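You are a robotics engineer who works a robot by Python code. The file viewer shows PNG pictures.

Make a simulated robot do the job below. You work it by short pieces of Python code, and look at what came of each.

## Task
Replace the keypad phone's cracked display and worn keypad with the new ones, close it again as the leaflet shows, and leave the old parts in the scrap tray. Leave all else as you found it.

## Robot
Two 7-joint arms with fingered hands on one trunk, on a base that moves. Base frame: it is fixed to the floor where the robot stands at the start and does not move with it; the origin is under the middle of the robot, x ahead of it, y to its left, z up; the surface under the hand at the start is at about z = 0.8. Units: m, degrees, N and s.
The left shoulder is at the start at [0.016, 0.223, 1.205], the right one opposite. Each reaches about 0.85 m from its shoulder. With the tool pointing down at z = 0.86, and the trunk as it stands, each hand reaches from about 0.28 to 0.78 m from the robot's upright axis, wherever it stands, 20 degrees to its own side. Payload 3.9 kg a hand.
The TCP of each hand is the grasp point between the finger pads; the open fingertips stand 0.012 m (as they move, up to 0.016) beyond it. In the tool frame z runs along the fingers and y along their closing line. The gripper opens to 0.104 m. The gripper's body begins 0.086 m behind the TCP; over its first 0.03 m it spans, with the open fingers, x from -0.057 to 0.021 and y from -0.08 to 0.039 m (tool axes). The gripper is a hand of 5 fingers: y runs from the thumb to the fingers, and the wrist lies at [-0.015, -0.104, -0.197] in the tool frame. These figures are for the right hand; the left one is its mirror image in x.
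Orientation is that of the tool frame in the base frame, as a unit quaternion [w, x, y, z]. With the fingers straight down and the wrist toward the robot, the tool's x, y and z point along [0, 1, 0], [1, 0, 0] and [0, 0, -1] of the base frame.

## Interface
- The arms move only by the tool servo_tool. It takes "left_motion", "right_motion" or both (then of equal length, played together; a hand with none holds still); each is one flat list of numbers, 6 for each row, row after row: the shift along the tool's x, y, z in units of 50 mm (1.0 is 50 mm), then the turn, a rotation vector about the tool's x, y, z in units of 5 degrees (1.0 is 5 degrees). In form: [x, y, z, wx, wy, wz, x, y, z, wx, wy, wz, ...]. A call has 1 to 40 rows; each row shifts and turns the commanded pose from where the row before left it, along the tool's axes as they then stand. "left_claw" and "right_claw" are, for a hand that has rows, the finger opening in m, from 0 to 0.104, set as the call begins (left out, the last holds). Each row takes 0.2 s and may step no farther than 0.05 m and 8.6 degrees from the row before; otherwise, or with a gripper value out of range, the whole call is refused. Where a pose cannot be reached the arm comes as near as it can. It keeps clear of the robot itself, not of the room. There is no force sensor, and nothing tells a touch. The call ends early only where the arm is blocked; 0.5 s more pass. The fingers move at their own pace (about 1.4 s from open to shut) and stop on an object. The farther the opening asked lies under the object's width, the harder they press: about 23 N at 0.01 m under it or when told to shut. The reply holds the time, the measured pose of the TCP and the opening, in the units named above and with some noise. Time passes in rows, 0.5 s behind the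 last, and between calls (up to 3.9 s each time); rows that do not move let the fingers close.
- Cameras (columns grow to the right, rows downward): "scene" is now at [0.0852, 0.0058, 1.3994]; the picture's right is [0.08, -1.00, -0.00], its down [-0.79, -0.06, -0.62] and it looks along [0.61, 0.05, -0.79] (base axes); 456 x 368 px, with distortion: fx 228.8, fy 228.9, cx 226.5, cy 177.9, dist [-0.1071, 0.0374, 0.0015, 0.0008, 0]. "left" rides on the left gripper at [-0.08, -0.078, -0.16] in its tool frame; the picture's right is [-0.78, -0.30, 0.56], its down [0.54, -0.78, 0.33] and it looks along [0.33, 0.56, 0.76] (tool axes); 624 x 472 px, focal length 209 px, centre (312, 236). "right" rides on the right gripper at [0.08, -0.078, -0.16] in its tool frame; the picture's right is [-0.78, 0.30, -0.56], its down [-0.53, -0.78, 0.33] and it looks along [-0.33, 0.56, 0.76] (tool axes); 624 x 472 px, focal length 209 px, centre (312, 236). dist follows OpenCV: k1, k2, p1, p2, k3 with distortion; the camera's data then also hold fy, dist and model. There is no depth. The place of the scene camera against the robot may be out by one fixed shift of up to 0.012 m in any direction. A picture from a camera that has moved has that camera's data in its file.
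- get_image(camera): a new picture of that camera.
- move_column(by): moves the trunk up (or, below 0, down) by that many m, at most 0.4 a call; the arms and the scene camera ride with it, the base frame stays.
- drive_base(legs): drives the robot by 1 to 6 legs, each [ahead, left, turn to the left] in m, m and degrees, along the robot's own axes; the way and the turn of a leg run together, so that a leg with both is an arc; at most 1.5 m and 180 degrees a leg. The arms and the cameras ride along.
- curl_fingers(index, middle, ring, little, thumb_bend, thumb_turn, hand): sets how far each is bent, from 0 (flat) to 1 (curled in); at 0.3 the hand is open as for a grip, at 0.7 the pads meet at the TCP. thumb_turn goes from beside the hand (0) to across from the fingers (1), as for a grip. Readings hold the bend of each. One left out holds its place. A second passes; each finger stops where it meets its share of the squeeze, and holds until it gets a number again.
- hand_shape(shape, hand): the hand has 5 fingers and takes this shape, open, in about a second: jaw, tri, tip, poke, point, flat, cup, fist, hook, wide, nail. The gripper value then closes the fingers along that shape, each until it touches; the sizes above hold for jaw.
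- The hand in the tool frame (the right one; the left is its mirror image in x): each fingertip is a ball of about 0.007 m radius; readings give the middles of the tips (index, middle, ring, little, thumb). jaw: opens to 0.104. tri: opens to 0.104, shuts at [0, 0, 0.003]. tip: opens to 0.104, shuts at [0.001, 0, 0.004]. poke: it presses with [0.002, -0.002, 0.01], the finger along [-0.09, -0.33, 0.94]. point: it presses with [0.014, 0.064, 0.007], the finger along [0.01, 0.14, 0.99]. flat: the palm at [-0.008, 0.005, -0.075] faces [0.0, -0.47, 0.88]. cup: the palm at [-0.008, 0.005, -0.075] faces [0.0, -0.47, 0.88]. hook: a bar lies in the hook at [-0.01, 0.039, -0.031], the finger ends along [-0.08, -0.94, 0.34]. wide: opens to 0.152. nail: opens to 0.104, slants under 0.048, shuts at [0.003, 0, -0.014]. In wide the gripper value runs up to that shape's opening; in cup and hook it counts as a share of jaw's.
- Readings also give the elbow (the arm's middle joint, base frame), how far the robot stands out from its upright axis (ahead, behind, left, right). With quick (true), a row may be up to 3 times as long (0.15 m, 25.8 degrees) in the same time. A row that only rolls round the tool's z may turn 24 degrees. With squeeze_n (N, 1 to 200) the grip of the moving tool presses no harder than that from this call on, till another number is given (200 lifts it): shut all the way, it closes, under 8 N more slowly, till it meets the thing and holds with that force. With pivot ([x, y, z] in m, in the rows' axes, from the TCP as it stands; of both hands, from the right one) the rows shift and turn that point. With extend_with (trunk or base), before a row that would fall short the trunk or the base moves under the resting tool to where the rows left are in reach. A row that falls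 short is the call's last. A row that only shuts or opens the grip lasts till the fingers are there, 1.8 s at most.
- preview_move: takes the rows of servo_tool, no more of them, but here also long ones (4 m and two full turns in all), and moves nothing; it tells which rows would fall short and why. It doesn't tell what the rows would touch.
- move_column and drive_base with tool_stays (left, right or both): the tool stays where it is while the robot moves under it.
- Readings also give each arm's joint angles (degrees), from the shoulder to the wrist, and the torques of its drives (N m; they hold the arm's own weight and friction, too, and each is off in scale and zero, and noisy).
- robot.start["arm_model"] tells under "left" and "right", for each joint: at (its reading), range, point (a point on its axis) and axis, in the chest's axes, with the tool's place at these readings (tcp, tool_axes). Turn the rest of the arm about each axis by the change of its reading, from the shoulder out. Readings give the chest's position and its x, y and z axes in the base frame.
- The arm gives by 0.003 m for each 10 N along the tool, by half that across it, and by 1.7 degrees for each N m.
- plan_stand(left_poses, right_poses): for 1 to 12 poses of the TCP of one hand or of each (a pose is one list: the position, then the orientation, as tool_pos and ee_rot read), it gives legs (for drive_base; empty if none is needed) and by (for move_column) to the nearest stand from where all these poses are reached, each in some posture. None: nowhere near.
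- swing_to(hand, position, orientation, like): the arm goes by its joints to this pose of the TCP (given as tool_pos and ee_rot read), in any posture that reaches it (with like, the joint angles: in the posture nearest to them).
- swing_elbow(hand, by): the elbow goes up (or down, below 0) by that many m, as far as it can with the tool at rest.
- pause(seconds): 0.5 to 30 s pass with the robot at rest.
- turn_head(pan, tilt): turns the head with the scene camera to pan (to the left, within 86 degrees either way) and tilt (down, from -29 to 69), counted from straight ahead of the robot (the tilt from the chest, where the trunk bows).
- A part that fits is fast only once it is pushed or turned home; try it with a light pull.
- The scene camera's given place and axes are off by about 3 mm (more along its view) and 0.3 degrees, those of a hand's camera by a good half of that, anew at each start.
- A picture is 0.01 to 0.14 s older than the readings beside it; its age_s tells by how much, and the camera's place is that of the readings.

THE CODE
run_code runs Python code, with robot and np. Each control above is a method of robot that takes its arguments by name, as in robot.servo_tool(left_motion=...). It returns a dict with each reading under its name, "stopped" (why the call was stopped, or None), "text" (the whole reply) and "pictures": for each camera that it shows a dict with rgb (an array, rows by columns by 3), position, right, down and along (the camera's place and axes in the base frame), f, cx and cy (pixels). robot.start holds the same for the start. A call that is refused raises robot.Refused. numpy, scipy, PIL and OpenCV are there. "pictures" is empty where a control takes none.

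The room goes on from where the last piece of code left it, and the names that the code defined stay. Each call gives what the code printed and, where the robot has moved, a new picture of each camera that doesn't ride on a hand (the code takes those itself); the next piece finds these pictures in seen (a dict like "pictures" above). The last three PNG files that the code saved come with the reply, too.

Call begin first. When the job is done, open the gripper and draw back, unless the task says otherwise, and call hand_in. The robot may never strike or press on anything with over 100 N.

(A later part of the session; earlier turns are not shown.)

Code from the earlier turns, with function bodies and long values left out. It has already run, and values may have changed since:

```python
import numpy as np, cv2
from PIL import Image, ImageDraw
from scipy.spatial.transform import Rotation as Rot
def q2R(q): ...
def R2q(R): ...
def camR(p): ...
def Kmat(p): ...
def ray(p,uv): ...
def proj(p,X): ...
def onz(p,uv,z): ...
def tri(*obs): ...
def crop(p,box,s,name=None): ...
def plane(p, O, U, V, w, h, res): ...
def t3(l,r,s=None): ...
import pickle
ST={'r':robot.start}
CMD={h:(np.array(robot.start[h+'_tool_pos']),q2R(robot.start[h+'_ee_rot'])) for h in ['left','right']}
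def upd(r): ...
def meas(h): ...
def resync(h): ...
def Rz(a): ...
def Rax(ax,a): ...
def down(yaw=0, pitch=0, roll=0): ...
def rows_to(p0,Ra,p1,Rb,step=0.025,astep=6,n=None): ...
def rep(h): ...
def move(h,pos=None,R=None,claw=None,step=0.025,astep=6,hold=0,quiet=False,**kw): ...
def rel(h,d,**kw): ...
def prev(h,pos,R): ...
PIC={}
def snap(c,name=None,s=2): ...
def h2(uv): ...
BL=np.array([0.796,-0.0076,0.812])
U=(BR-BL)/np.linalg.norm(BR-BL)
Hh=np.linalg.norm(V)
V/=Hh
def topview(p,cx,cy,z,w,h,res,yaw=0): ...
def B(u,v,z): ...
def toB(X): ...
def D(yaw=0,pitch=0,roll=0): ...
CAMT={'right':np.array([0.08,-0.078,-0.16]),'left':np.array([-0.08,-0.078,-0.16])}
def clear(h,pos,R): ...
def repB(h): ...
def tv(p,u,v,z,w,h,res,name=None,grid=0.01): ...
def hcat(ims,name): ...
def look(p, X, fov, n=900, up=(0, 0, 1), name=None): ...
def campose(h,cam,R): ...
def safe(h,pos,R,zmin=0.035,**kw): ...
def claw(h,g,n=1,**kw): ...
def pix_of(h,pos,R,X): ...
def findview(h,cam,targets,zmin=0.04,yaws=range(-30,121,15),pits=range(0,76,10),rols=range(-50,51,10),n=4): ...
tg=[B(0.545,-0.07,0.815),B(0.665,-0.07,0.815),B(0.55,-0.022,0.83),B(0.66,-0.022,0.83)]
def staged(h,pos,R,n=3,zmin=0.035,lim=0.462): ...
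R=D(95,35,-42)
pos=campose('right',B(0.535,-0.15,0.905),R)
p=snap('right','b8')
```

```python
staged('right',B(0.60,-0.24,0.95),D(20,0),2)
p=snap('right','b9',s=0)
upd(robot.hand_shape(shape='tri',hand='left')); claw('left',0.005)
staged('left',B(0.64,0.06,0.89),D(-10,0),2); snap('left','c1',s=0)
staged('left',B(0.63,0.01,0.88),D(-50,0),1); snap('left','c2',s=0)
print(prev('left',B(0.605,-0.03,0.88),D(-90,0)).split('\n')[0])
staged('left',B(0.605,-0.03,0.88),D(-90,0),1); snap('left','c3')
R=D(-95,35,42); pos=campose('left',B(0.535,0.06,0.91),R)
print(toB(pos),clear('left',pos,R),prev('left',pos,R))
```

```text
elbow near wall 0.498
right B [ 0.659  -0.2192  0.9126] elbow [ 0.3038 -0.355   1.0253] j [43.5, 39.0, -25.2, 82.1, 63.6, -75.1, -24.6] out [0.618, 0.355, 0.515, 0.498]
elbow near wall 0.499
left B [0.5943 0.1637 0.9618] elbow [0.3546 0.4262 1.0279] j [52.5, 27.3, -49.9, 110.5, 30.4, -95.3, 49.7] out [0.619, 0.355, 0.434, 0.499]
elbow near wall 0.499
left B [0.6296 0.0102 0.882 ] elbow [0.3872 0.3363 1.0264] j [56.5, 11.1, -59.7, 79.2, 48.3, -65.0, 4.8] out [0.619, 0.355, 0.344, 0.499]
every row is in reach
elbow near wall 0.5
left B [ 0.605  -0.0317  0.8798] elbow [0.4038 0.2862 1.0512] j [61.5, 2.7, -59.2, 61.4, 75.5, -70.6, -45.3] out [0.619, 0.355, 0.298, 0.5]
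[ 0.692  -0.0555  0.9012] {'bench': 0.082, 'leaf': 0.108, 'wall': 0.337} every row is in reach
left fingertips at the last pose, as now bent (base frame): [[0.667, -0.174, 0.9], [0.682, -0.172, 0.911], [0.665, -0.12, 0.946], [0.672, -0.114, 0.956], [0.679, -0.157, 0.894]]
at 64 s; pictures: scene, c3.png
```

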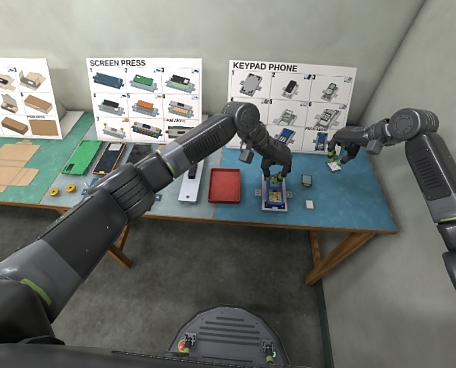

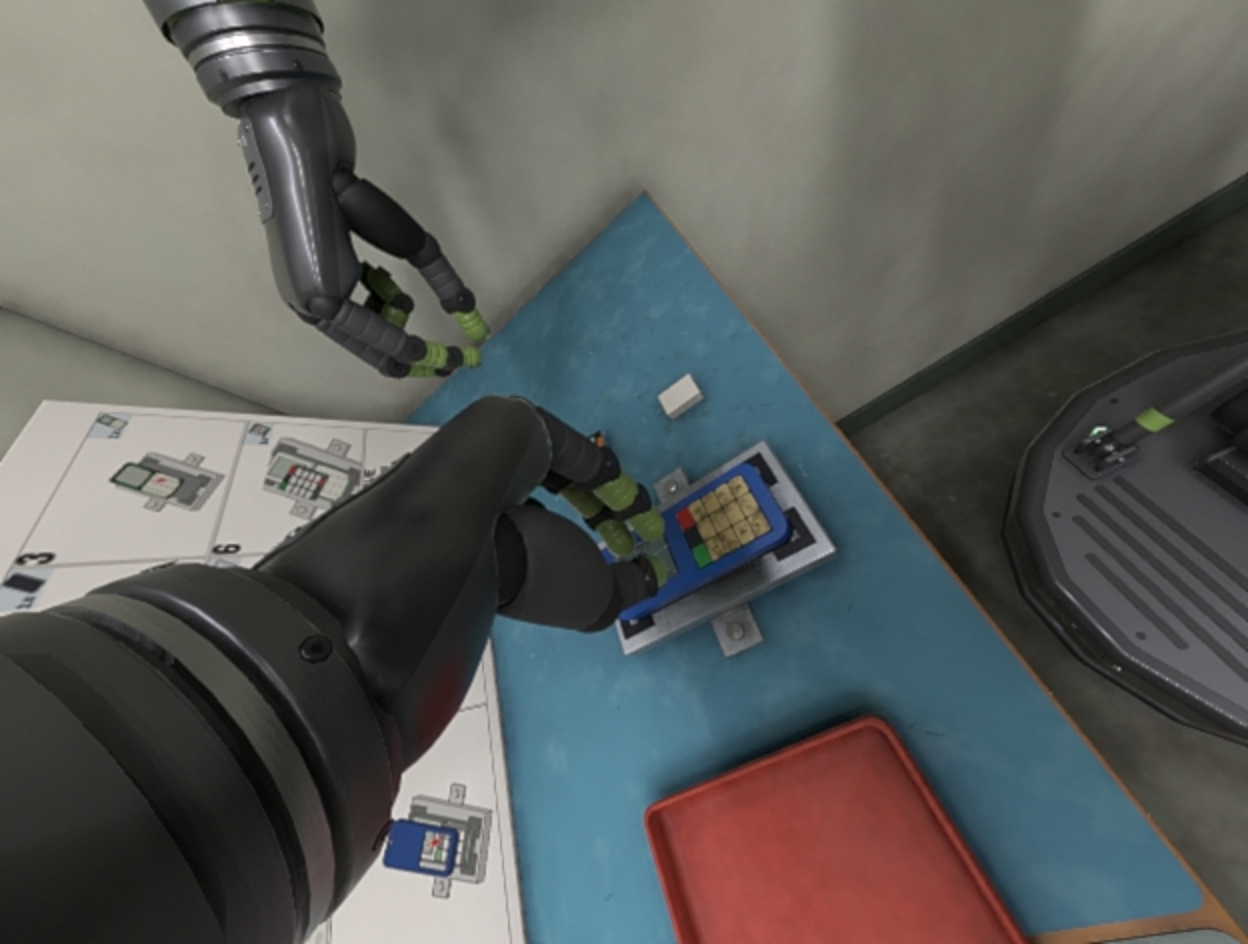

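```python
print(ST['r']['right_joint torques']); rep('right')
r=upd(robot.swing_elbow(hand='right',by=-0.05)); rep('right'); repB('right'); print(r['right_joint torques'])
for k in ['b5','b8']:
    pass
print(toB(onz(PIC['c3'],h2((840,432)),0)),toB(onz(PIC['c3'],h2((1240,212)),0)))
print(toB(onz(PIC['b5'],h2((80,865)),0)),toB(onz(PIC['b5'],h2((5,845)),0)))
print(toB(tri((PIC['b3'],h2((1245,193))),(PIC['b1'],h2((1245,283))))[0]))
```

```text
[19.22, 3.41, 7.23, 5.46, 0.37, 0.95, 0.0]
right t 64.5 pos [ 0.6172 -0.3196  0.913 ] err mm [-0.3  0.9  0.5] rot err [-0.2 -0.1  0. ] gap 0.0056 stopped None
right t 65.5 pos [ 0.6171 -0.3189  0.9126] err mm [-0.4  1.6  0.1] rot err [ 0.  -0.2  0.1] gap 0.0056 stopped None
right B [ 0.6594 -0.2184  0.9126] elbow [ 0.3151 -0.2896  0.9791] j [39.0, 24.4, -4.0, 82.2, 47.5, -88.7, -34.0] out [0.619, 0.355, 0.299, 0.421]
[19.99, 3.19, 3.62, 6.43, 0.45, 0.85, 0.01]
[ 0.4068 -0.4396  0.    ] [-0.3353 -0.4061  0.    ]
[ 0.4193 -0.4498  0.    ] [ 0.332  -0.4436  0.    ]
[ 0.9227 -0.3688  1.1005]
at 66 s; pictures: scene
```

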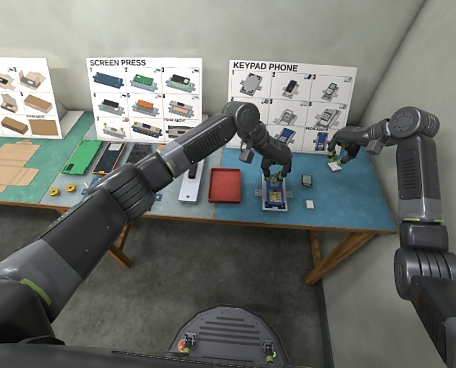

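```python
R=D(-95,35,42); pos=campose('left',B(0.535,0.06,0.885),R)
staged('left',pos+[0,0,0.02],R,2); snap('left','c4',s=0)
staged('left',pos,R,1); p=snap('left','c5',s=0)
look(p,B(0.595,-0.04,0.818),(0.14,0.08),1400,name='t.png')
staged('left',B(0.64,0.06,0.92),D(-50,0),3)
staged('left',B(0.66,0.06,0.885),D(-10,0),1); snap('left','c6',s=0)
staged('left',B(0.62,0.16,0.93),D(-30,0),1); snap('left','c7',s=0)
```

```text
left t 68.6 pos [ 0.6748 -0.1642  0.8964] err mm [-0.  -1.1  0.2] rot err [-0.2 -0.1  0.2] gap 0.0026 stopped None
left B [ 0.6922 -0.0566  0.8964] elbow [0.3292 0.2992 0.9623] j [40.5, 4.0, -41.9, 65.5, 93.2, -29.4, -100.1] out [0.619, 0.355, 0.308, 0.422]
left t 69.1 pos [ 0.6738 -0.164   0.8763] err mm [-1.  -0.9  0.1] rot err [-0.1 -0.1  0.1] gap 0.0026 stopped None
left B [ 0.6912 -0.0566  0.8763] elbow [0.3272 0.2896 0.9525] j [39.0, 2.1, -39.8, 62.0, 96.0, -30.5, -106.9] out [0.619, 0.355, 0.297, 0.422]
left t 73.0 pos [ 0.6414 -0.0414  0.9209] err mm [-0.1 -0.5  0.9] rot err [-0.3 -0.2 -0.1] gap 0.0026 stopped None
left B [0.64   0.0594 0.9209] elbow [0.3735 0.3436 1.0132] j [52.4, 12.1, -44.5, 83.8, 46.7, -76.0, -4.2] out [0.619, 0.355, 0.353, 0.422]
left t 74.9 pos [ 0.6624 -0.0445  0.8854] err mm [ 1.1 -0.5  0.4] rot err [-0.1 -0.1 -0.2] gap 0.0026 stopped None
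left B [0.6612 0.0597 0.8854] elbow [0.362  0.3035 0.9875] j [47.5, 4.8, -45.9, 82.6, 14.8, -81.6, 36.0] out [0.619, 0.355, 0.308, 0.422]
left t 76.4 pos [0.6359 0.0615 0.9303] err mm [-1.5  0.5  0.3] rot err [ 0.2 -0.1 -0.3] gap 0.0026 stopped None
left B [0.6185 0.1602 0.9303] elbow [0.3359 0.4123 0.993 ] j [45.0, 24.0, -38.4, 101.0, 39.0, -82.8, 14.1] out [0.619, 0.356, 0.421, 0.421]
at 76 s; pictures: scene, t.png
```

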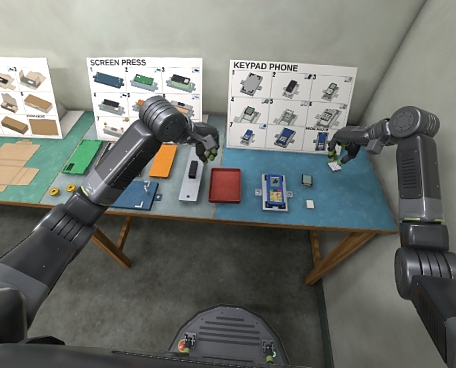

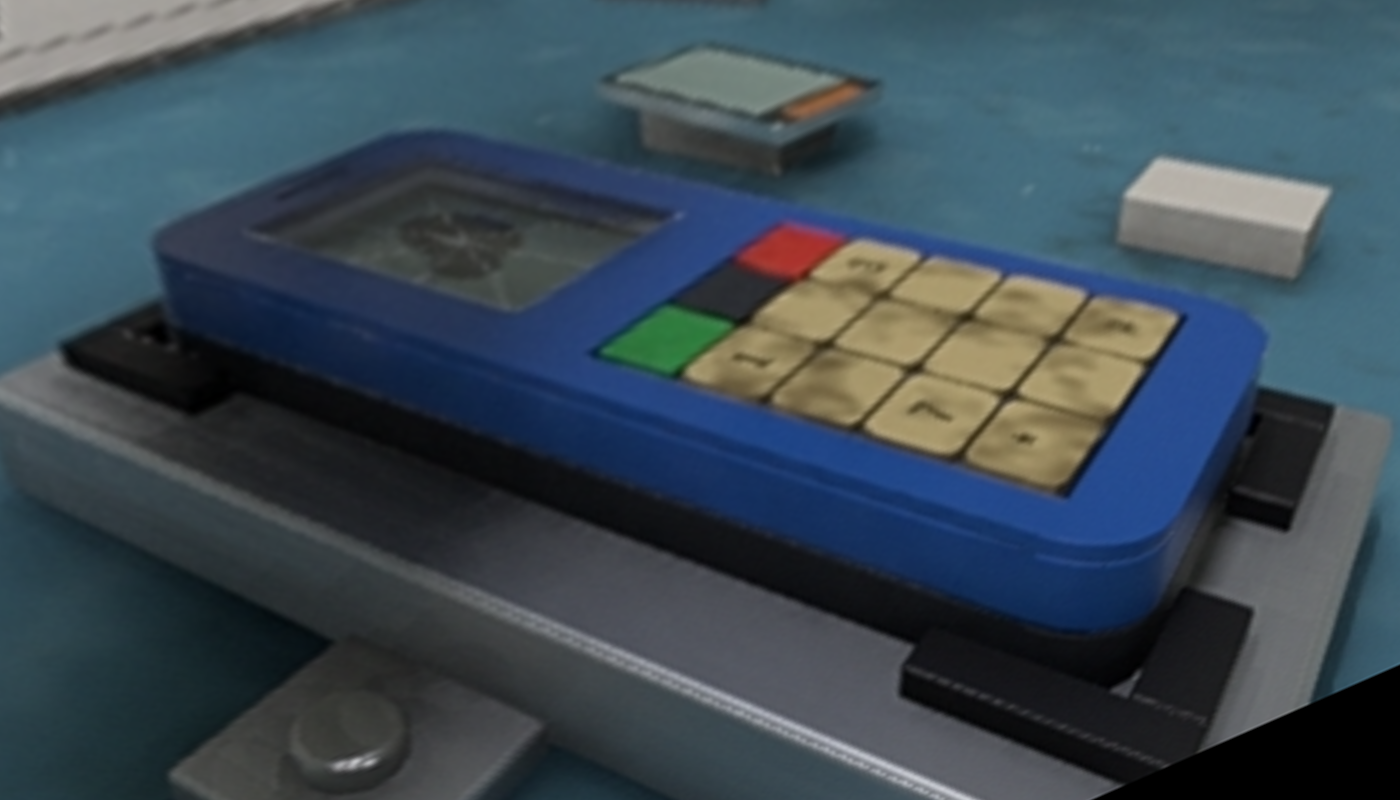

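```python
from scipy.optimize import least_squares
from scipy.sparse import lil_matrix
views={'right':['b1','b2','b3','b4','b5','b6','b7','b8','b9'],'left':['c1','c2','c3','c4','c5','c6','c7']}
CAL={'right':np.zeros(6),'left':np.zeros(6)}
def corr(p,c,extra=None):
    R=camR(p); q=dict(p)
    if extra is not None: c=c+extra
    R2=R@Rot.from_rotvec(c[3:6]).as_matrix()
    q['position']=np.array(p['position'])+R@c[:3]; q['right'],q['down'],q['along']=R2[:,0],R2[:,1],R2[:,2]
    return q
def vis(h,p,X):
    c=(X-p['position'])@camR(p)
    if np.any(c[...,2]<0.02): return False
    uv=proj(p,X); x=uv[...,0] if h=='right' else 624-uv[...,0]; y=uv[...,1]
    if np.any((x<3)|(x>620)|(y<3)|(y>468)): return False
    return not np.any((x>270)&(y>185))
def gray(a): return cv2.cvtColor(a,cv2.COLOR_RGB2GRAY).astype(np.float32)
def bp(a,s=1.2): a=gray(a); return cv2.GaussianBlur(a,(0,0),s)-cv2.GaussianBlur(a,(0,0),8)
Ul=U.copy(); Vl=V.copy()
feats=[]  # X, U, V, half size, res, kind
for u in [0.567,0.576,0.585,0.594]:
    for v in [-0.040,-0.052]: feats.append([B(u,v,0.827),B(0,-1,0),B(-1,0,0),0.008,0.0003,'key'])
def lp(x,y): return BL-V*Hh+U*x*0.0003+V*y*0.0003
for x,y in [(670,230),(1100,230),(255,520),(680,530),(1110,520),(250,790),(670,780),(1110,800),(470,370),(890,370),(470,640),(890,640),(430,400),(850,400),(1270,400),(430,680),(850,120),(1270,120),(1020,660),(600,50),(250,230),(150,50),(60,670)]:
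    feats.append([lp(x,y),U,V,0.018,0.0006,'leaf'])
for u,v in [(0.602,-0.158),(0.59,-0.145),(0.598,-0.182),(0.535,-0.058),(0.55,-0.105),(0.585,-0.12),(0.66,-0.11),(0.55,-0.17),(0.70,-0.05),(0.72,-0.12),(0.62,-0.21),(0.56,-0.22),(0.53,0.02),(0.69,0.02)]:
    feats.append([B(u,v,0.80),B(0,-1,0),B(-1,0,0),0.014,0.0005,'bench'])
def cams(EX=None): return {n:(h,corr(PIC[n],CAL[h],None if EX is None else EX[n])) for h in views for n in views[h]}
def match_all(C,srch):
    obs=[]
    for i,(X,Uv,Vv,hs,res,kind) in enumerate(feats):
        cand=[]
        cs=np.array([X+a*hs*Uv+b*hs*Vv for a in(-1,1) for b in(-1,1)])
        for n,(h,p) in C.items():
            if vis(h,p,cs):
                uv=proj(p,np.array([X,X+Uv*0.001,X+Vv*0.001])); s=np.linalg.svd(uv[1:]-uv[0])[1]
                if s[1]*res*1000>0.15: cand.append((s[1]*(1 if h=='right' else 0.5),n))
        if len(cand)<2: continue
        cand.sort(reverse=True); ref=cand[0][1]
        m=int(round(srch/res)); k=int(round(hs/res)); N=k+m
        def rect(n): return bp(plane(C[n][1],X-(Uv+Vv)*N*res,Uv,Vv,(2*N+1)*res,(2*N+1)*res,res))
        T=rect(ref)[m:-m,m:-m]; o=[(i,ref,proj(C[ref][1],X))]
        for _,n in cand[1:]:
            cc=cv2.matchTemplate(rect(n),T,cv2.TM_CCOEFF_NORMED); _,mx,_,(a,b)=cv2.minMaxLoc(cc)
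            if mx<(0.6 if kind=='bench' else 0.7) or a in(0,2*m) or b in (0,2*m): continue
            da=0.5*(cc[b,a-1]-cc[b,a+1])/(cc[b,a-1]-2*cc[b,a]+cc[b,a+1]); db=0.5*(cc[b-1,a]-cc[b+1,a])/(cc[b-1,a]-2*cc[b,a]+cc[b+1,a])
            o.append((i,n,proj(C[n][1],X+Uv*(a+da-m)*res+Vv*(b+db-m)*res)))
        if len(o)>=3: obs+=o
    return obs
names=views['right']+views['left']; hand_of={n:h for h in views for n in views[h]}
def ba(obs):
    ids=sorted(set(o[0] for o in obs)); ix={i:k for k,i in enumerate(ids)}
    byv={n:[o for o in obs if o[1]==n] for n in names}
    x0=np.concatenate([CAL['right'],CAL['left'],np.zeros(6*len(names))]+[feats[i][0] for i in ids])
    def f(x):
        out=[]; Xs=x[12+6*len(names):].reshape(-1,3)
        for j,n in enumerate(names):
            e=x[12+6*j:18+6*j]; out.append(e/np.array([0.0003]*3+[0.001]*3))
            if byv[n]:
                p=corr(PIC[n],x[:6] if hand_of[n]=='right' else x[6:12],e)
                r=(proj(p,Xs[[ix[o[0]] for o in byv[n]]])-np.array([o[2] for o in byv[n]])).ravel()/0.3
                out.append(np.sign(r)*np.sqrt(2*4*(np.sqrt(1+r*r/4)-1)))
        out.append(x[:12]/np.array(([0.003]*3+[0.006]*3)*2))
        return np.concatenate(out)
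    s=least_squares(f,x0,x_scale=1e-3,max_nfev=30)
    x=s.x; CAL['right']=x[:6]; CAL['left']=x[6:12]
    EX={n:x[12+6*j:18+6*j] for j,n in enumerate(names)}
    for i in ids: feats[i][0]=x[12+6*len(names):].reshape(-1,3)[ix[i]]
    C=cams(EX); rr=np.array([np.linalg.norm(proj(C[n][1],feats[i][0])-uv) for i,n,uv in obs])
    cov=np.linalg.inv(s.jac.T@s.jac)
    print('n',len(obs),'med',np.median(rr),'max',rr.max(),'sd',np.sqrt(np.diag(cov))[:12]*1000)
    return EX,ids,rr
EX=None
for it,s in enumerate([0.004,0.003,0.002]):
    obs=match_all(cams(EX),s); EX,ids,rr=ba(obs)
    for h in CAL: print(h,CAL[h][:3]*1000,np.degrees(CAL[h][3:]))
for i in ids: print(feats[i][5],toB(feats[i][0]),sum(o[0]==i for o in obs))
for n in names: print(n,sum(o[1]==n for o in obs),EX[n][:3]*1000,np.degrees(EX[n][3:]))
```

```text
n 104 med 0.13017437828317313 max 0.6602442587656716 sd [0.4461 0.5616 0.5232 1.7664 1.6972 1.488  0.7696 0.5183 0.5799 2.072  2.3606 1.5594]
right [-0.8113  4.3042 -0.8541] [ 0.0501  0.066  -0.0455]
left [ 0.2306 -0.1889 -2.2392] [ 0.1272 -0.3439 -0.0088]
n 250 med 0.10687792003767249 max 4.065066791536067 sd [0.3207 0.3012 0.2941 1.0079 1.2082 0.9958 0.3515 0.3097 0.3273 1.3038 1.0974 1.0112]
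right [-0.6505  4.1047 -1.0107] [-0.0348  0.0871 -0.1045]
left [-1.0094 -0.9008 -1.1759] [ 0.0669 -0.0582  0.0324]
n 253 med 0.10789519991031817 max 0.7648056616689225 sd [0.322  0.3009 0.2949 1.0043 1.2231 0.9984 0.353  0.3101 0.3252 1.3085 1.1099 1.0147]
right [-0.7581  4.2079 -1.0326] [-0.0176  0.1009 -0.0851]
left [-1.0503 -0.9857 -1.2886] [ 0.0522 -0.0585  0.0558]
key [ 0.5625 -0.0407  0.8286] 14
key [ 0.5637 -0.0557  0.8286] 15
key [ 0.5725 -0.0439  0.8286] 15
key [ 0.5726 -0.0556  0.8286] 15
key [ 0.5813 -0.0439  0.8286] 13
key [ 0.5826 -0.0523  0.8286] 15
key [ 0.5915 -0.0407  0.8286] 14
key [ 0.5915 -0.0522  0.8285] 14
leaf [0.8612 0.0449 0.9268] 7
leaf [ 0.8558 -0.0884  0.919 ] 7
leaf [0.8163 0.0465 0.8491] 7
leaf [ 0.8162 -0.0851  0.851 ] 6
leaf [ 0.8388 -0.0219  0.8894] 8
leaf [ 0.833  -0.0092  0.8783] 8
leaf [0.8377 0.1049 0.8849] 5
bench [ 0.6015 -0.1628  0.7997] 9
bench [ 0.598  -0.187   0.7997] 7
bench [ 0.5466 -0.108   0.7995] 8
bench [ 0.5775 -0.1189  0.8027] 10
bench [ 0.6598 -0.1134  0.7993] 4
bench [ 0.55   -0.1748  0.8085] 10
bench [ 0.6957 -0.0531  0.7998] 7
bench [ 0.7198 -0.1207  0.7999] 6
bench [ 0.6193 -0.2147  0.7997] 5
bench [ 0.5594 -0.2251  0.7995] 8
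bench [0.5303 0.0202 0.7995] 7
bench [0.6904 0.02   0.7996] 9
b1 17 [-0.4046 -0.1321 -0.8441] [-0.0076 -0.0577  0.0866]
b2 14 [-0.5851  0.0615 -0.303 ] [-0.0348 -0.0808 -0.039 ]
b3 21 [0.4425 0.2487 0.538 ] [ 0.0382  0.0794 -0.0253]
b4 16 [ 0.3634 -0.1584  0.8527] [0.0247 0.0601 0.0233]
b5 11 [ 0.2725 -0.1445  0.2027] [ 0.0263  0.0472 -0.0085]
b6 9 [ 0.0642 -0.2807  0.3657] [0.0122 0.0136 0.0295]
b7 14 [-0.0744  0.0367 -0.6611] [-0.0473 -0.0631  0.0243]
b8 22 [-0.1883  0.2611 -0.1742] [-0.0236 -0.0077 -0.0312]
b9 24 [0.1022 0.1497 0.0129] [ 0.0113  0.0119 -0.0621]
c1 20 [-0.0747  0.1343  0.1433] [ 0.0246 -0.0196  0.0514]
c2 15 [-0.6039  0.1079  0.3334] [-0.0203 -0.0943  0.0217]
c3 5 [ 0.0144 -0.7135  0.0388] [ 0.1169  0.003  -0.03  ]
c4 14 [0.1065 0.2779 0.2134] [-0.0015  0.0164  0.0478]
c5 11 [ 0.0517  0.0098 -0.1482] [-0.0401 -0.008   0.0028]
c6 16 [ 0.7716  0.0727 -0.9763] [-0.0472  0.1385 -0.0629]
c7 24 [-0.2761  0.101   0.3828] [-0.031  -0.0377 -0.0291]
at 76 s; pictures: none, as the robot has not moved
```

```python
C={n:c[1] for n,c in cams(EX).items()}
pickle.dump((CAL,EX,feats,ids),open('lib/cal.pkl','wb'))
def sidev(p,v,u0,u1,z0,z1,res,name=None,flip=False):
    if flip: O=B(u1,v,z1); Uv=B(-1,0,0)
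    else: O=B(u0,v,z1); Uv=B(1,0,0)
    im=Image.fromarray(plane(p,O,Uv,[0,0,-1],abs(u1-u0),z1-z0,res)); d=ImageDraw.Draw(im)
    for z in np.arange(np.ceil(z0*500),z1*500)/500:
        y=(z1-z)/res
        for x in (0,im.width//2): d.line([(x,y),(x+12,y)],fill=(255,255,0)); d.text((x+14,y-5),'%d'%round(z*1000),fill=(255,255,0))
    for u in np.arange(np.ceil(u0*100),u1*100)/100:
        x=(u1-u)/res if flip else (u-u0)/res; d.line([(x,0),(x,10)],fill=(255,255,0)); d.text((x-8,12),'%d'%round(u*1000),fill=(255,255,0))
    if name: im.save(name)
    return im
def vcat(ims,name):
    W=max(i.width for i in ims); H=sum(i.height for i in ims); o=Image.new('RGB',(W,H)); y=0
    for i in ims: o.paste(i,(0,y)); y+=i.height
    o.save(name); return o
hcat([tv(C[n],0.604,-0.046,0.8283,0.064,0.13,0.000125,grid=0.005) for n in ['b1','b7','c6']],'t.png')
vcat([sidev(C['b6'],-0.0695,0.54,0.67,0.805,0.835,0.0001),sidev(C['c5'],-0.0225,0.54,0.67,0.805,0.835,0.0001)],'t2.png')
```

```text
at 76 s; pictures: t.png, t2.png
```

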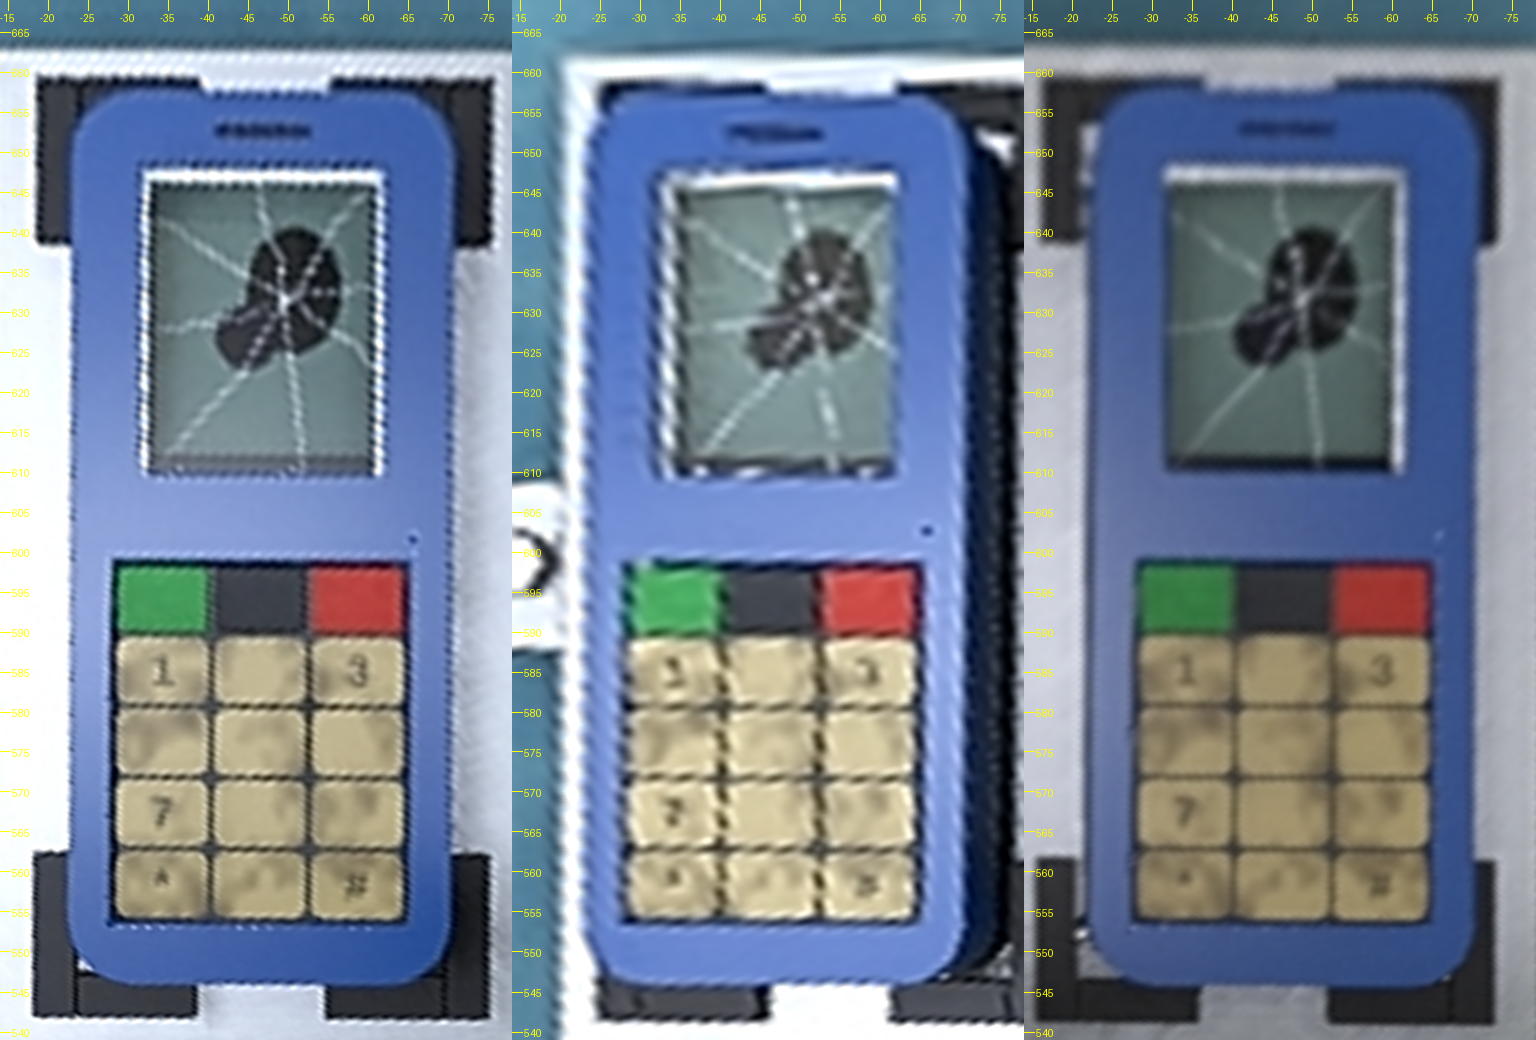

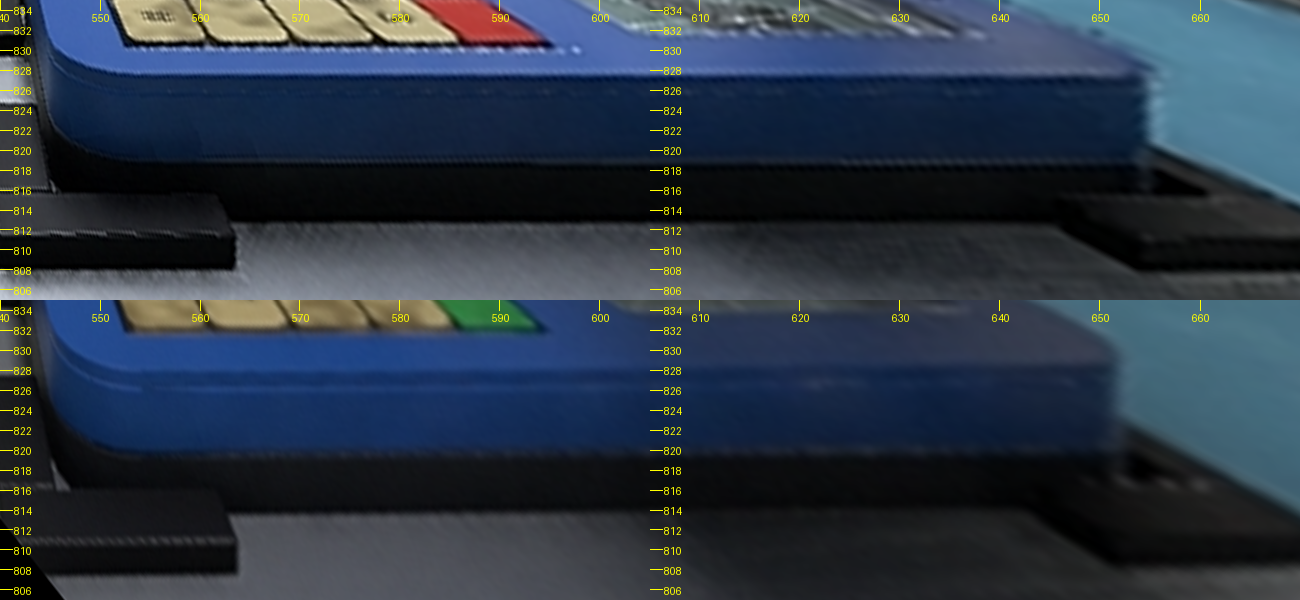

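```python
def handpts(h,pos,R):
    m=1 if h=='right' else -1
    pts=[(np.array(t),0.008) for t in ST['r'][h+'_fingertips']]
    pts+=[(np.array([m*x,y,z]),rad) for x,y,z,rad in [(-0.015,-0.104,-0.197,0.06),(-0.015,-0.06,-0.145,0.048),(0.08,-0.078,-0.16,0.025),(0.04,-0.078,-0.16,0.02),(0.008,0.05,-0.06,0.018),(-0.045,0.05,-0.07,0.018),(-0.015,0.055,-0.03,0.02),(0,-0.04,-0.07,0.025),(-0.02,0,-0.11,0.04),(0,-0.04,-0.02,0.012)]]
    return np.array([pos+R@t for t,_ in pts]),np.array([r for _,r in pts])
def gapLR(pl,Rl,pr,Rr_):
    a,ra=handpts('left',pl,Rl); b,rb=handpts('right',pr,Rr_)
    return float((np.linalg.norm(a[:,None]-b[None],axis=2)-ra[:,None]-rb[None]).min())
tg=[B(0.545,-0.08,0.812),B(0.545,-0.015,0.812),B(0.66,-0.08,0.86),B(0.66,-0.01,0.86),B(0.56,-0.08,0.85)]
for cam in [(0.47,-0.04,0.87),(0.48,-0.01,0.88),(0.50,0.02,0.885)]:
    res=findview('left',B(*cam),tg,zmin=0.035,yaws=range(-30,91,10),pits=range(0,81,10),rols=range(-60,41,10),n=2000)
    k=0
    for o in res:
        R=D(*o[1:4]); pos=campose('left',B(*cam),R)
        g=min(gapLR(pos,R,B(u,-0.046,z),D(90)) for u in (0.575,0.63) for z in (0.825,0.87))
        if g>0.025:
            print(cam,o[1:],toB(pos),round(g,3),prev('left',pos,R).split('\n')[0][:100]); k+=1
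            if k>=4: break
```

```text
at 76 s; pictures: none, as the robot has not moved
```

```python
tg=[B(0.545,-0.075,0.815),B(0.545,-0.02,0.815),B(0.66,-0.075,0.84),B(0.66,-0.02,0.84)]
for cam in [(0.44,-0.04,0.87),(0.46,0.0,0.88),(0.48,0.04,0.885),(0.50,0.07,0.89),(0.54,0.09,0.89)]:
    res=findview('left',B(*cam),tg,zmin=0.03,yaws=range(-30,111,10),pits=range(0,81,10),rols=range(-60,41,10),n=3000)
    k=0; print(cam,len(res))
    for o in res:
        R=D(*o[1:4]); pos=campose('left',B(*cam),R)
        g=min(gapLR(pos,R,B(u,-0.046,z),D(90)) for u in (0.575,0.63) for z in (0.825,0.86))
        if g>0.018:
            print('  ',o[1:],toB(pos),round(g,3),prev('left',pos,R).split('\n')[0][:100]); k+=1
            if k>=3: break
```

```text
(0.44, -0.04, 0.87) 50
(0.46, 0.0, 0.88) 33
(0.48, 0.04, 0.885) 32
(0.5, 0.07, 0.89) 30
(0.54, 0.09, 0.89) 11
at 76 s; pictures: none, as the robot has not moved
```

```python
for cam in [(0.44,-0.04,0.87),(0.44,0.02,0.88),(0.46,0.06,0.885),(0.50,0.09,0.89),(0.46,0.10,0.90),(0.50,0.13,0.90),(0.42,0.07,0.88)]:
    res=findview('left',B(*cam),tg,zmin=0.03,yaws=range(-30,111,10),pits=range(0,81,10),rols=range(-60,41,10),n=3000)
    L_=[]
    for o in res:
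        R=D(*o[1:4]); pos=campose('left',B(*cam),R)
        g=min(gapLR(pos,R,B(u,-0.046,z),D(90)) for u in (0.575,0.63) for z in (0.825,0.86))
        L_.append((g,o,pos,R))
    L_.sort(key=lambda t:-t[0]); print(cam,len(res))
    for g,o,pos,R in L_[:2]: print('  ',o[1:],toB(pos),round(g,3),prev('left',pos,R).split('\n')[0][:100])
```

```text
(0.44, -0.04, 0.87) 50
   (-10, 50, 20, {'bench': 0.03, 'leaf': 0.162, 'wall': 0.36}, np.float64(0.14225)) [0.6047 0.0629 0.8507] 0.005 every row is in reach
   (-20, 40, 40, {'bench': 0.046, 'leaf': 0.175, 'wall': 0.36}, np.float64(0.136)) [0.5953 0.0782 0.8656] 0.002 every row is in reach
(0.44, 0.02, 0.88) 54
   (-30, 40, 30, {'bench': 0.035, 'leaf': 0.149, 'wall': 0.42}, np.float64(0.146)) [0.6213 0.0877 0.8546] 0.014 every row is in reach
   (-30, 50, 20, {'bench': 0.04, 'leaf': 0.144, 'wall': 0.42}, np.float64(0.154)) [0.63   0.0603 0.8607] 0.003 every row is in reach
(0.46, 0.06, 0.885) 45
   (-70, 30, 60, {'bench': 0.096, 'leaf': 0.151, 'wall': 0.411}, np.float64(0.14800000000000002)) [0.6527 0.0526 0.9147] -0.005 every row is in reach
   (-70, 40, 50, {'bench': 0.079, 'leaf': 0.145, 'wall': 0.411}, np.float64(0.15375)) [0.6531 0.0383 0.9033] -0.006 every row is in reach
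(0.5, 0.09, 0.89) 35
   (-50, 50, 10, {'bench': 0.036, 'leaf': 0.092, 'wall': 0.44}, np.float64(0.14850000000000002)) [0.6846 0.0358 0.8574] -0.004 every row is in reach
   (-60, 50, 20, {'bench': 0.05, 'leaf': 0.099, 'wall': 0.431}, np.float64(0.14850000000000002)) [0.6847 0.0299 0.8707] -0.011 every row is in reach
(0.46, 0.1, 0.9) 73
   (-50, 40, 30, {'bench': 0.055, 'leaf': 0.129, 'wall': 0.479}, np.float64(0.16325)) [0.6535 0.1017 0.8746] 0.034 every row is in reach
   (-40, 50, 10, {'bench': 0.046, 'leaf': 0.127, 'wall': 0.479}, np.float64(0.173)) [0.6512 0.0787 0.8674] 0.032 every row is in reach
(0.5, 0.13, 0.9) 52
   (-60, 40, 20, {'bench': 0.036, 'leaf': 0.094, 'wall': 0.464}, np.float64(0.174)) [0.6819 0.0747 0.8559] 0.02 every row is in reach
   (-90, 30, 60, {'bench': 0.072, 'leaf': 0.134, 'wall': 0.432}, np.float64(0.1645)) [0.6786 0.0571 0.9297] 0.011 every row is in reach
(0.42, 0.07, 0.88) 69
   (-40, 50, 30, {'bench': 0.056, 'leaf': 0.168, 'wall': 0.47}, np.float64(0.17075)) [0.6122 0.1036 0.8764] 0.045 every row is in reach
   (-20, 60, 0, {'bench': 0.037, 'leaf': 0.161, 'wall': 0.47}, np.float64(0.1775)) [0.6142 0.0844 0.8675] 0.043 every row is in reach
at 76 s; pictures: scene
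```

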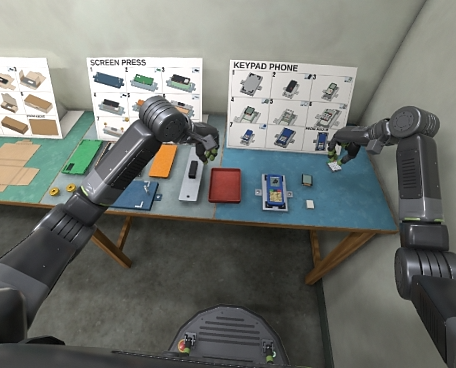

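```python
from scipy.optimize import minimize
def pixf(h,pos,R,X):
    m=1 if h=='right' else -1
    Rc=np.array([[-0.777,m*0.297,-m*0.555],[-m*0.5344,-0.777,0.3327],[-m*0.3326,0.5551,0.7624]])
    c=Rc@(R.T@(np.array(X)-pos)-CAMT[h]); return c[:2]/max(c[2],1e-3)*209.4+[312,236],c[2]
def optview(cam0,ang0,tg,rposes,gap=0.022,wcam=1.0,zmin=0.04):
    def cost(x):
        cam=B(*x[:3]); R=D(*(x[3:]*200)); pos=campose('left',cam,R); c=0
        for X in tg:
            uv,d=pixf('left',pos,R,X); c+=d/len(tg)
            c+=0.002*(max(0,uv[0]-612)+max(0,360-uv[0])+max(0,12-uv[1])+max(0,uv[1]-460))
        g=min(gapLR(pos,R,a,b) for a,b in rposes); c+=10*max(0,gap-g)
        P,rad=handpts('left',pos,R); Pb=toB(P)
        for q,r_ in zip(Pb,rad):
            if q[0]+r_>0.49: c+=10*max(0,zmin-(q[2]-r_-0.803))
        c+=wcam*np.linalg.norm(x[:3]-cam0)
        return c
    s=minimize(cost,np.r_[cam0,np.array(ang0)/200],method='Nelder-Mead',options=dict(maxiter=1500,xatol=1e-4,fatol=1e-4))
    x=s.x; R=D(*(x[3:]*200)); pos=campose('left',B(*x[:3]),R)
    print('cam',x[:3],'ang',x[3:]*200,'tcp',toB(pos),'gap',min(gapLR(pos,R,a,b) for a,b in rposes),[pix_of('left',pos,R,X) for X in tg],clear('left',pos,R))
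    return pos,R
rposes=[(B(u,-0.046,z),D(90)) for u in (0.575,0.63) for z in (0.825,0.86)]
tg=[B(0.545,-0.073,0.815),B(0.545,-0.02,0.815),B(0.66,-0.073,0.84),B(0.66,-0.02,0.84)]
LV=optview(np.array([0.45,0.0,0.875]),(-25,45,35),tg,rposes)
print(prev('left',*LV).split('\n')[0])
```

```text
cam [0.4217 0.0001 0.8709] ang [-25.11    44.2055  38.7431] tcp [0.5884 0.1014 0.8717] gap 0.022013679215490415 [(array([612.,  55.]), np.float64(0.079)), (array([504., 184.]), np.float64(0.099)), (array([450., 109.]), np.float64(0.187)), (array([414., 166.]), np.float64(0.207))] {'bench': 0.052, 'leaf': 0.185, 'wall': 0.4}
every row is in reach
at 76 s; pictures: scene
```

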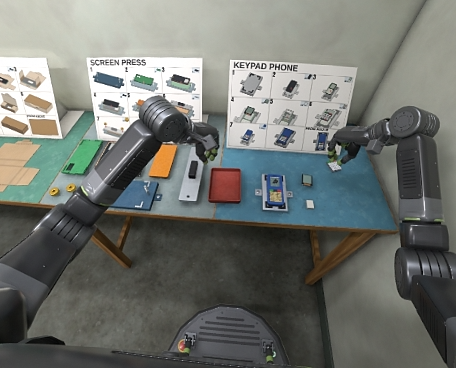

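```python
def snapc(h,name=None):
    p=corr(snap(h),CAL[h])
    if name: PIC[name]=p; pickle.dump(p,open('lib/'+name+'.pkl','wb'))
    return p
def fine(h,pos,R,tol=0.0004,n=4,**kw):
    pos=np.array(pos)
    for i in range(n):
        p,Rm=meas(h); e=pos-p; er=Rot.from_matrix(R@Rm.T).as_rotvec()
        if np.abs(e).max()<tol and np.degrees(np.abs(er).max())<0.3: break
        assert np.linalg.norm(e)<0.006,e
        move(h,CMD[h][0]+e,Rot.from_rotvec(er*(np.degrees(np.abs(er).max())>=0.3)).as_matrix()@CMD[h][1],quiet=True,hold=1,**kw)
        print('  fine',np.round(toB(e)*1000,1),'->',np.round(toB(pos-meas(h)[0])*1000,1))
    p,Rm=meas(h); print(h,'at',toB(p),'rot err',np.round(toB(np.degrees(Rot.from_matrix(Rm@R.T).as_rotvec())),2),'gap',ST['r'][h+'_finger_gap'],'t',ST['r']['clock'])
staged('left',LV[0]+[0,0,0.03],LV[1],2); staged('left',*LV,1)
RP=D(89.8)
claw('right',0.066)
staged('right',B(0.602,-0.0467,0.89),RP,3)
move('right',B(0.602,-0.0467,0.86),RP); fine('right',B(0.602,-0.0467,0.86),RP)
pl=snapc('left','d0'); pr=snapc('right')
look(pl,B(0.60,-0.046,0.835),(0.13,0.09),1200,name='t.png')
```

```text
left t 79.5 pos [0.5968 0.0079 0.9034] err mm [-0.3 -0.2  1.7] rot err [-0.3 -0.1 -0.3] gap 0.0026 stopped None
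left B [0.5882 0.1012 0.9034] elbow [0.2376 0.351  0.9042] j [22.1, 14.1, -62.6, 104.6, -59.1, -71.1, 51.5] out [0.619, 0.356, 0.351, 0.422]
left t 80.3 pos [0.5966 0.007  0.8723] err mm [-0.5 -1.1  0.6] rot err [-0.1 -0.2 -0.2] gap 0.0026 stopped None
left B [0.5882 0.1002 0.8723] elbow [0.2355 0.3514 0.9065] j [21.5, 14.2, -64.3, 99.7, -62.0, -70.0, 57.1] out [0.619, 0.355, 0.351, 0.422]
right t 85.7 pos [ 0.5877 -0.1379  0.8897] err mm [ 0.4  2.4 -0.3] rot err [ 0.1 -0.2 -0.1] gap 0.0653 stopped None
right B [ 0.602  -0.0443  0.8897] elbow [ 0.3431 -0.2258  0.9831] j [43.5, 13.9, -20.5, 78.1, 61.5, -98.6, -61.3] out [0.568, 0.355, 0.352, 0.364]
right t 86.7 pos [ 0.5867 -0.1381  0.8598] err mm [-0.6  2.2 -0.2] rot err [ 0.1 -0.1 -0.1] gap 0.0653 stopped None
  fine [ 0.9 -2.1  0.2] -> [-0.6  0.3 -0.4]
  fine [-0.6  0.3 -0.4] -> [-0.5  0.3 -0.3]
  fine [-0.5  0.3 -0.3] -> [-0.3  0.1  0.6]
  fine [-0.3  0.1  0.6] -> [-0.3  0.9 -0.7]
right at [ 0.6023 -0.0476  0.8607] rot err [ 0.12 -0.11 -0.09] gap 0.0653 t 89.5
at 90 s; pictures: scene, t.png
```

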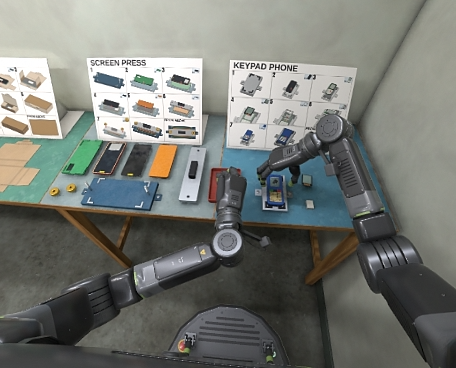

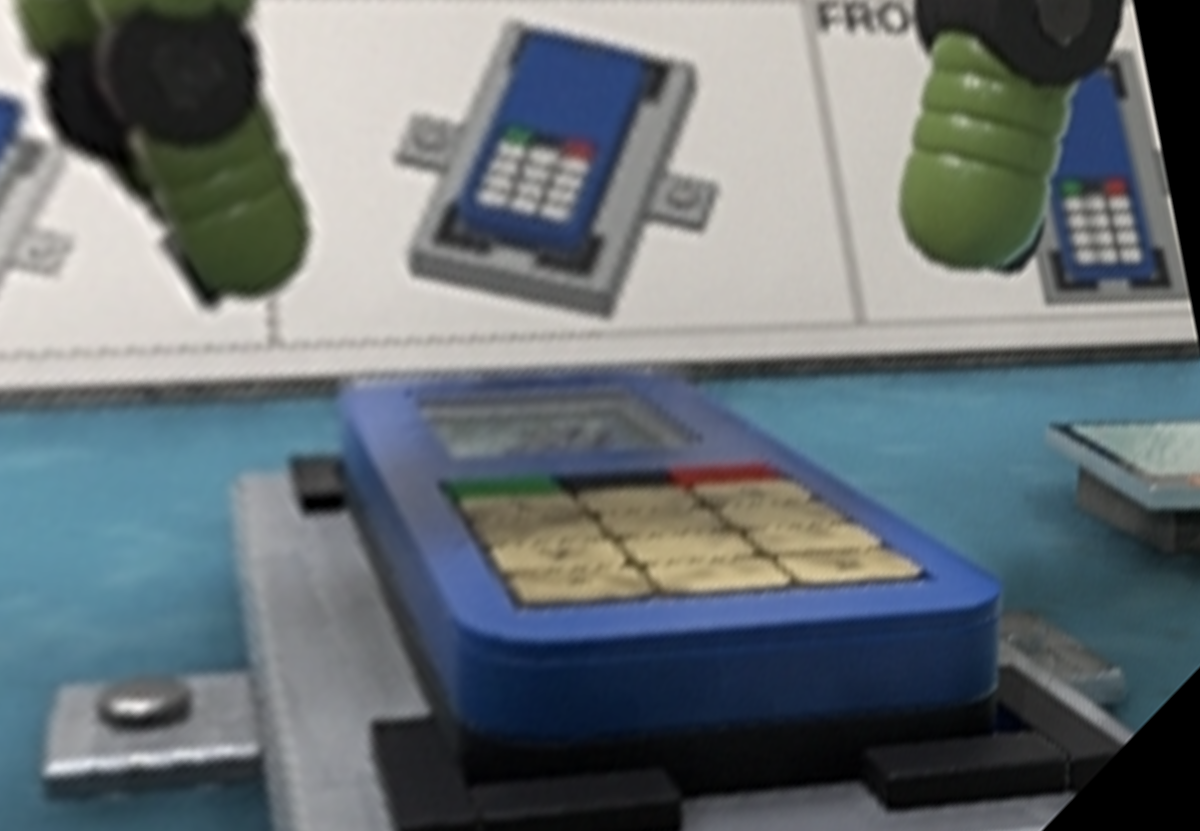

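```python
def endv(p,u,v0,v1,z0,z1,res,name=None):
    # plane u=const seen from the robot: v0 (left) > v1 (right)
    im=Image.fromarray(plane(p,B(u,v0,z1),B(0,-1,0),[0,0,-1],v0-v1,z1-z0,res)); d=ImageDraw.Draw(im)
    for z in np.arange(np.ceil(z0*500),z1*500)/500:
        y=(z1-z)/res
        for x in (0,im.width-40): d.line([(x,y),(x+12,y)],fill=(255,255,0)); d.text((x+14,y-5),'%d'%round(z*1000),fill=(255,255,0))
    for v in np.arange(np.ceil(v1*200),v0*200)/200:
        x=(v0-v)/res; d.line([(x,0),(x,10)],fill=(255,255,0)); d.text((x-8,12),'%d'%round(v*1000),fill=(255,255,0))
    if name: im.save(name)
    return im
def tipsB(h='right'):
    p,R=meas(h); return toB(p+np.array(ST['r'][h+'_fingertips'])@R.T)
rel('right',[0,0,-0.032],step=0.008,hold=1); repB('right'); print(tipsB())
pl=snapc('left','d1'); pr=snapc('right','d1r')
vcat([endv(pl,0.60,0.005,-0.10,0.805,0.85,0.0001),look(pr,B(0.602,-0.046,0.825),(0.13,0.08),1050)],'t.png')
```

```text
right t 90.7 pos [ 0.5857 -0.1417  0.8294] err mm [-0.9 -0.1  1.3] rot err [ 0.1 -0.1 -0.1] gap 0.0653 stopped None
right B [ 0.6007 -0.0483  0.8294] elbow [ 0.3251 -0.2259  0.9666] j [39.6, 13.9, -21.7, 72.9, 60.0, -92.2, -67.7] out [0.566, 0.355, 0.352, 0.364]
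[[ 0.5919 -0.0079  0.8259]
 [ 0.6098 -0.0084  0.8248]
 [ 0.6258 -0.0564  0.8838]
 [ 0.6375 -0.0567  0.891 ]
 [ 0.6002 -0.0893  0.8269]]
at 91 s; pictures: scene, t.png
```

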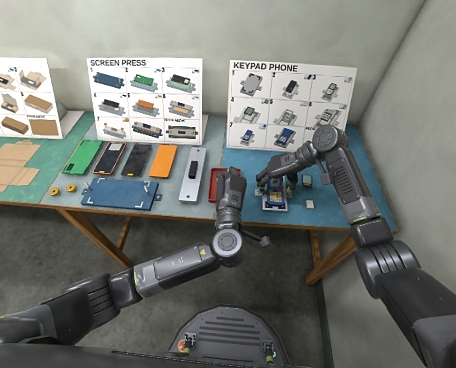

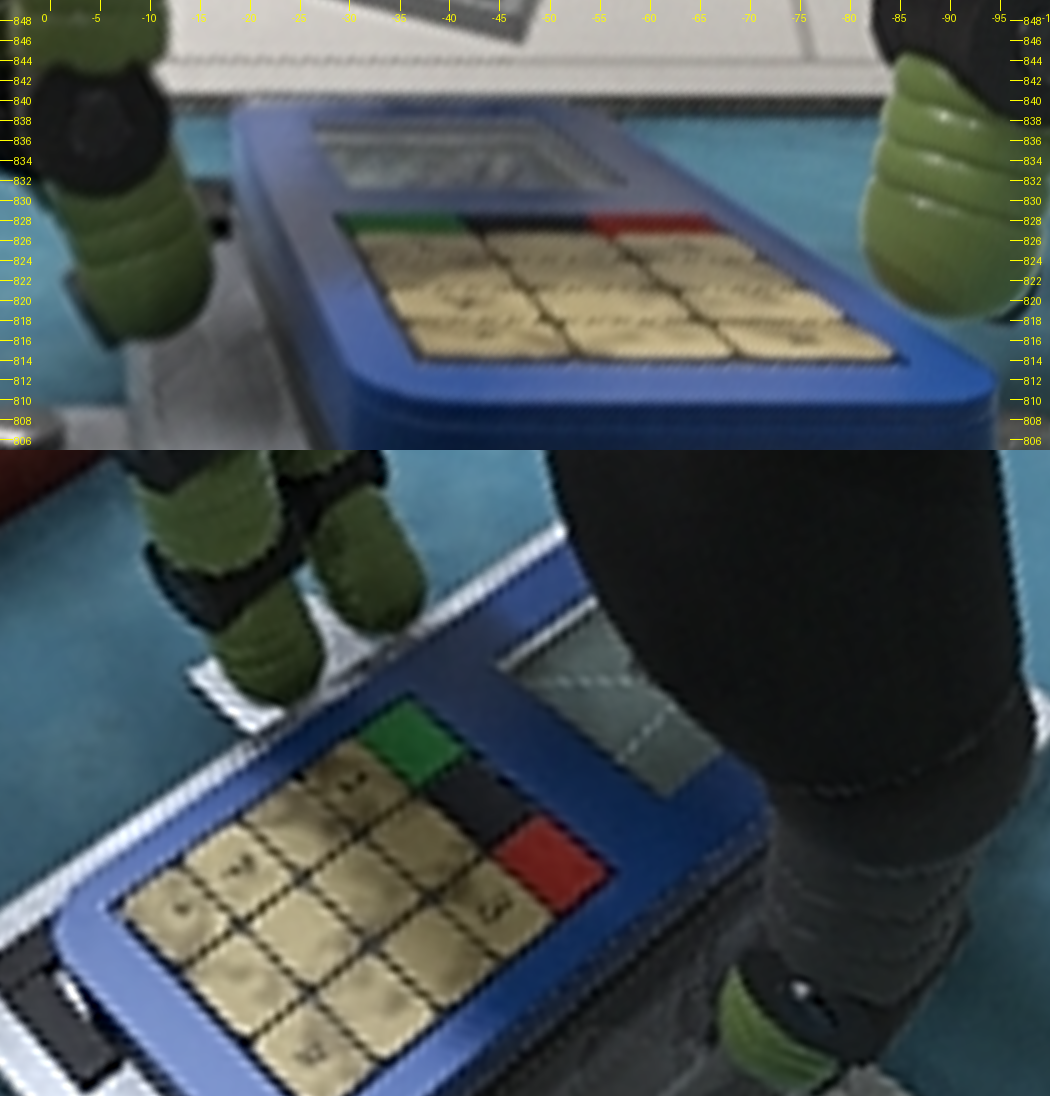

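```python
rel('right',B(0.001,0.0015,-0.001),hold=1)
r=claw('right',0.052); r=claw('right',0.0,squeeze_n=15); r=claw('right',0.0,n=3)
repB('right'); print(r['right_finger_gap'],tipsB(),r['right_joint torques'])
G_cover=meas('right'); print(r['text'][-300:])
pl=snapc('left','d2'); a=endv(pl,0.60,0.005,-0.10,0.795,0.845,0.0001)
rel('right',[0,0,0.004],step=0.002,hold=1); r=ST['r']; print(tipsB(),r['right_joint torques'])
pl=snapc('left','d3'); b=endv(pl,0.60,0.005,-0.10,0.795,0.845,0.0001)
vcat([a,b],'t.png')
```

```text
right t 91.2 pos [ 0.5877 -0.1397  0.8263] err mm [-0.1  0.6 -0.8] rot err [ 0.1 -0.1 -0.1] gap 0.0653 stopped None
right B [ 0.6024 -0.046   0.8264] elbow [ 0.328  -0.2266  0.9669] j [39.8, 13.6, -21.9, 72.3, 59.9, -91.8, -67.9] out [0.567, 0.355, 0.352, 0.362]
0.0412 [[ 0.5937 -0.0166  0.8222]
 [ 0.6107 -0.0172  0.8222]
 [ 0.6273 -0.0515  0.891 ]
 [ 0.6396 -0.051   0.8976]
 [ 0.602  -0.0748  0.8229]] [19.76, 0.57, 4.46, 6.7, 0.79, 0.34, -0.06]
-100.0]
trunk travel left (down, up): [-0.319, 0.073]
robot x, y, heading: [0.1084, 0.0508, -8.9]
stands out: [0.567, 0.355, 0.352, 0.362]
chest position: [0.0841, 0.0539, 1.2053]
chest axes: [[0.9874, -0.1569, -0.0213], [0.1569, 0.9876, 0.0003], [0.021, -0.0037, 0.9998]]
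head pan, tilt: [4.7, 50.8]
right t 95.5 pos [ 0.5876 -0.1402  0.831 ] err mm [-0.2  0.1 -0.1] rot err [ 0.1 -0.2 -0.2] gap 0.0411 stopped None
[[ 0.5936 -0.0171  0.8268]
 [ 0.6106 -0.0177  0.8268]
 [ 0.6268 -0.0514  0.8968]
 [ 0.6393 -0.0516  0.9022]
 [ 0.6019 -0.0753  0.8275]] [20.71, -0.27, 4.11, 6.3, 0.95, 0.46, -0.04]
at 96 s; pictures: scene, t.png
```

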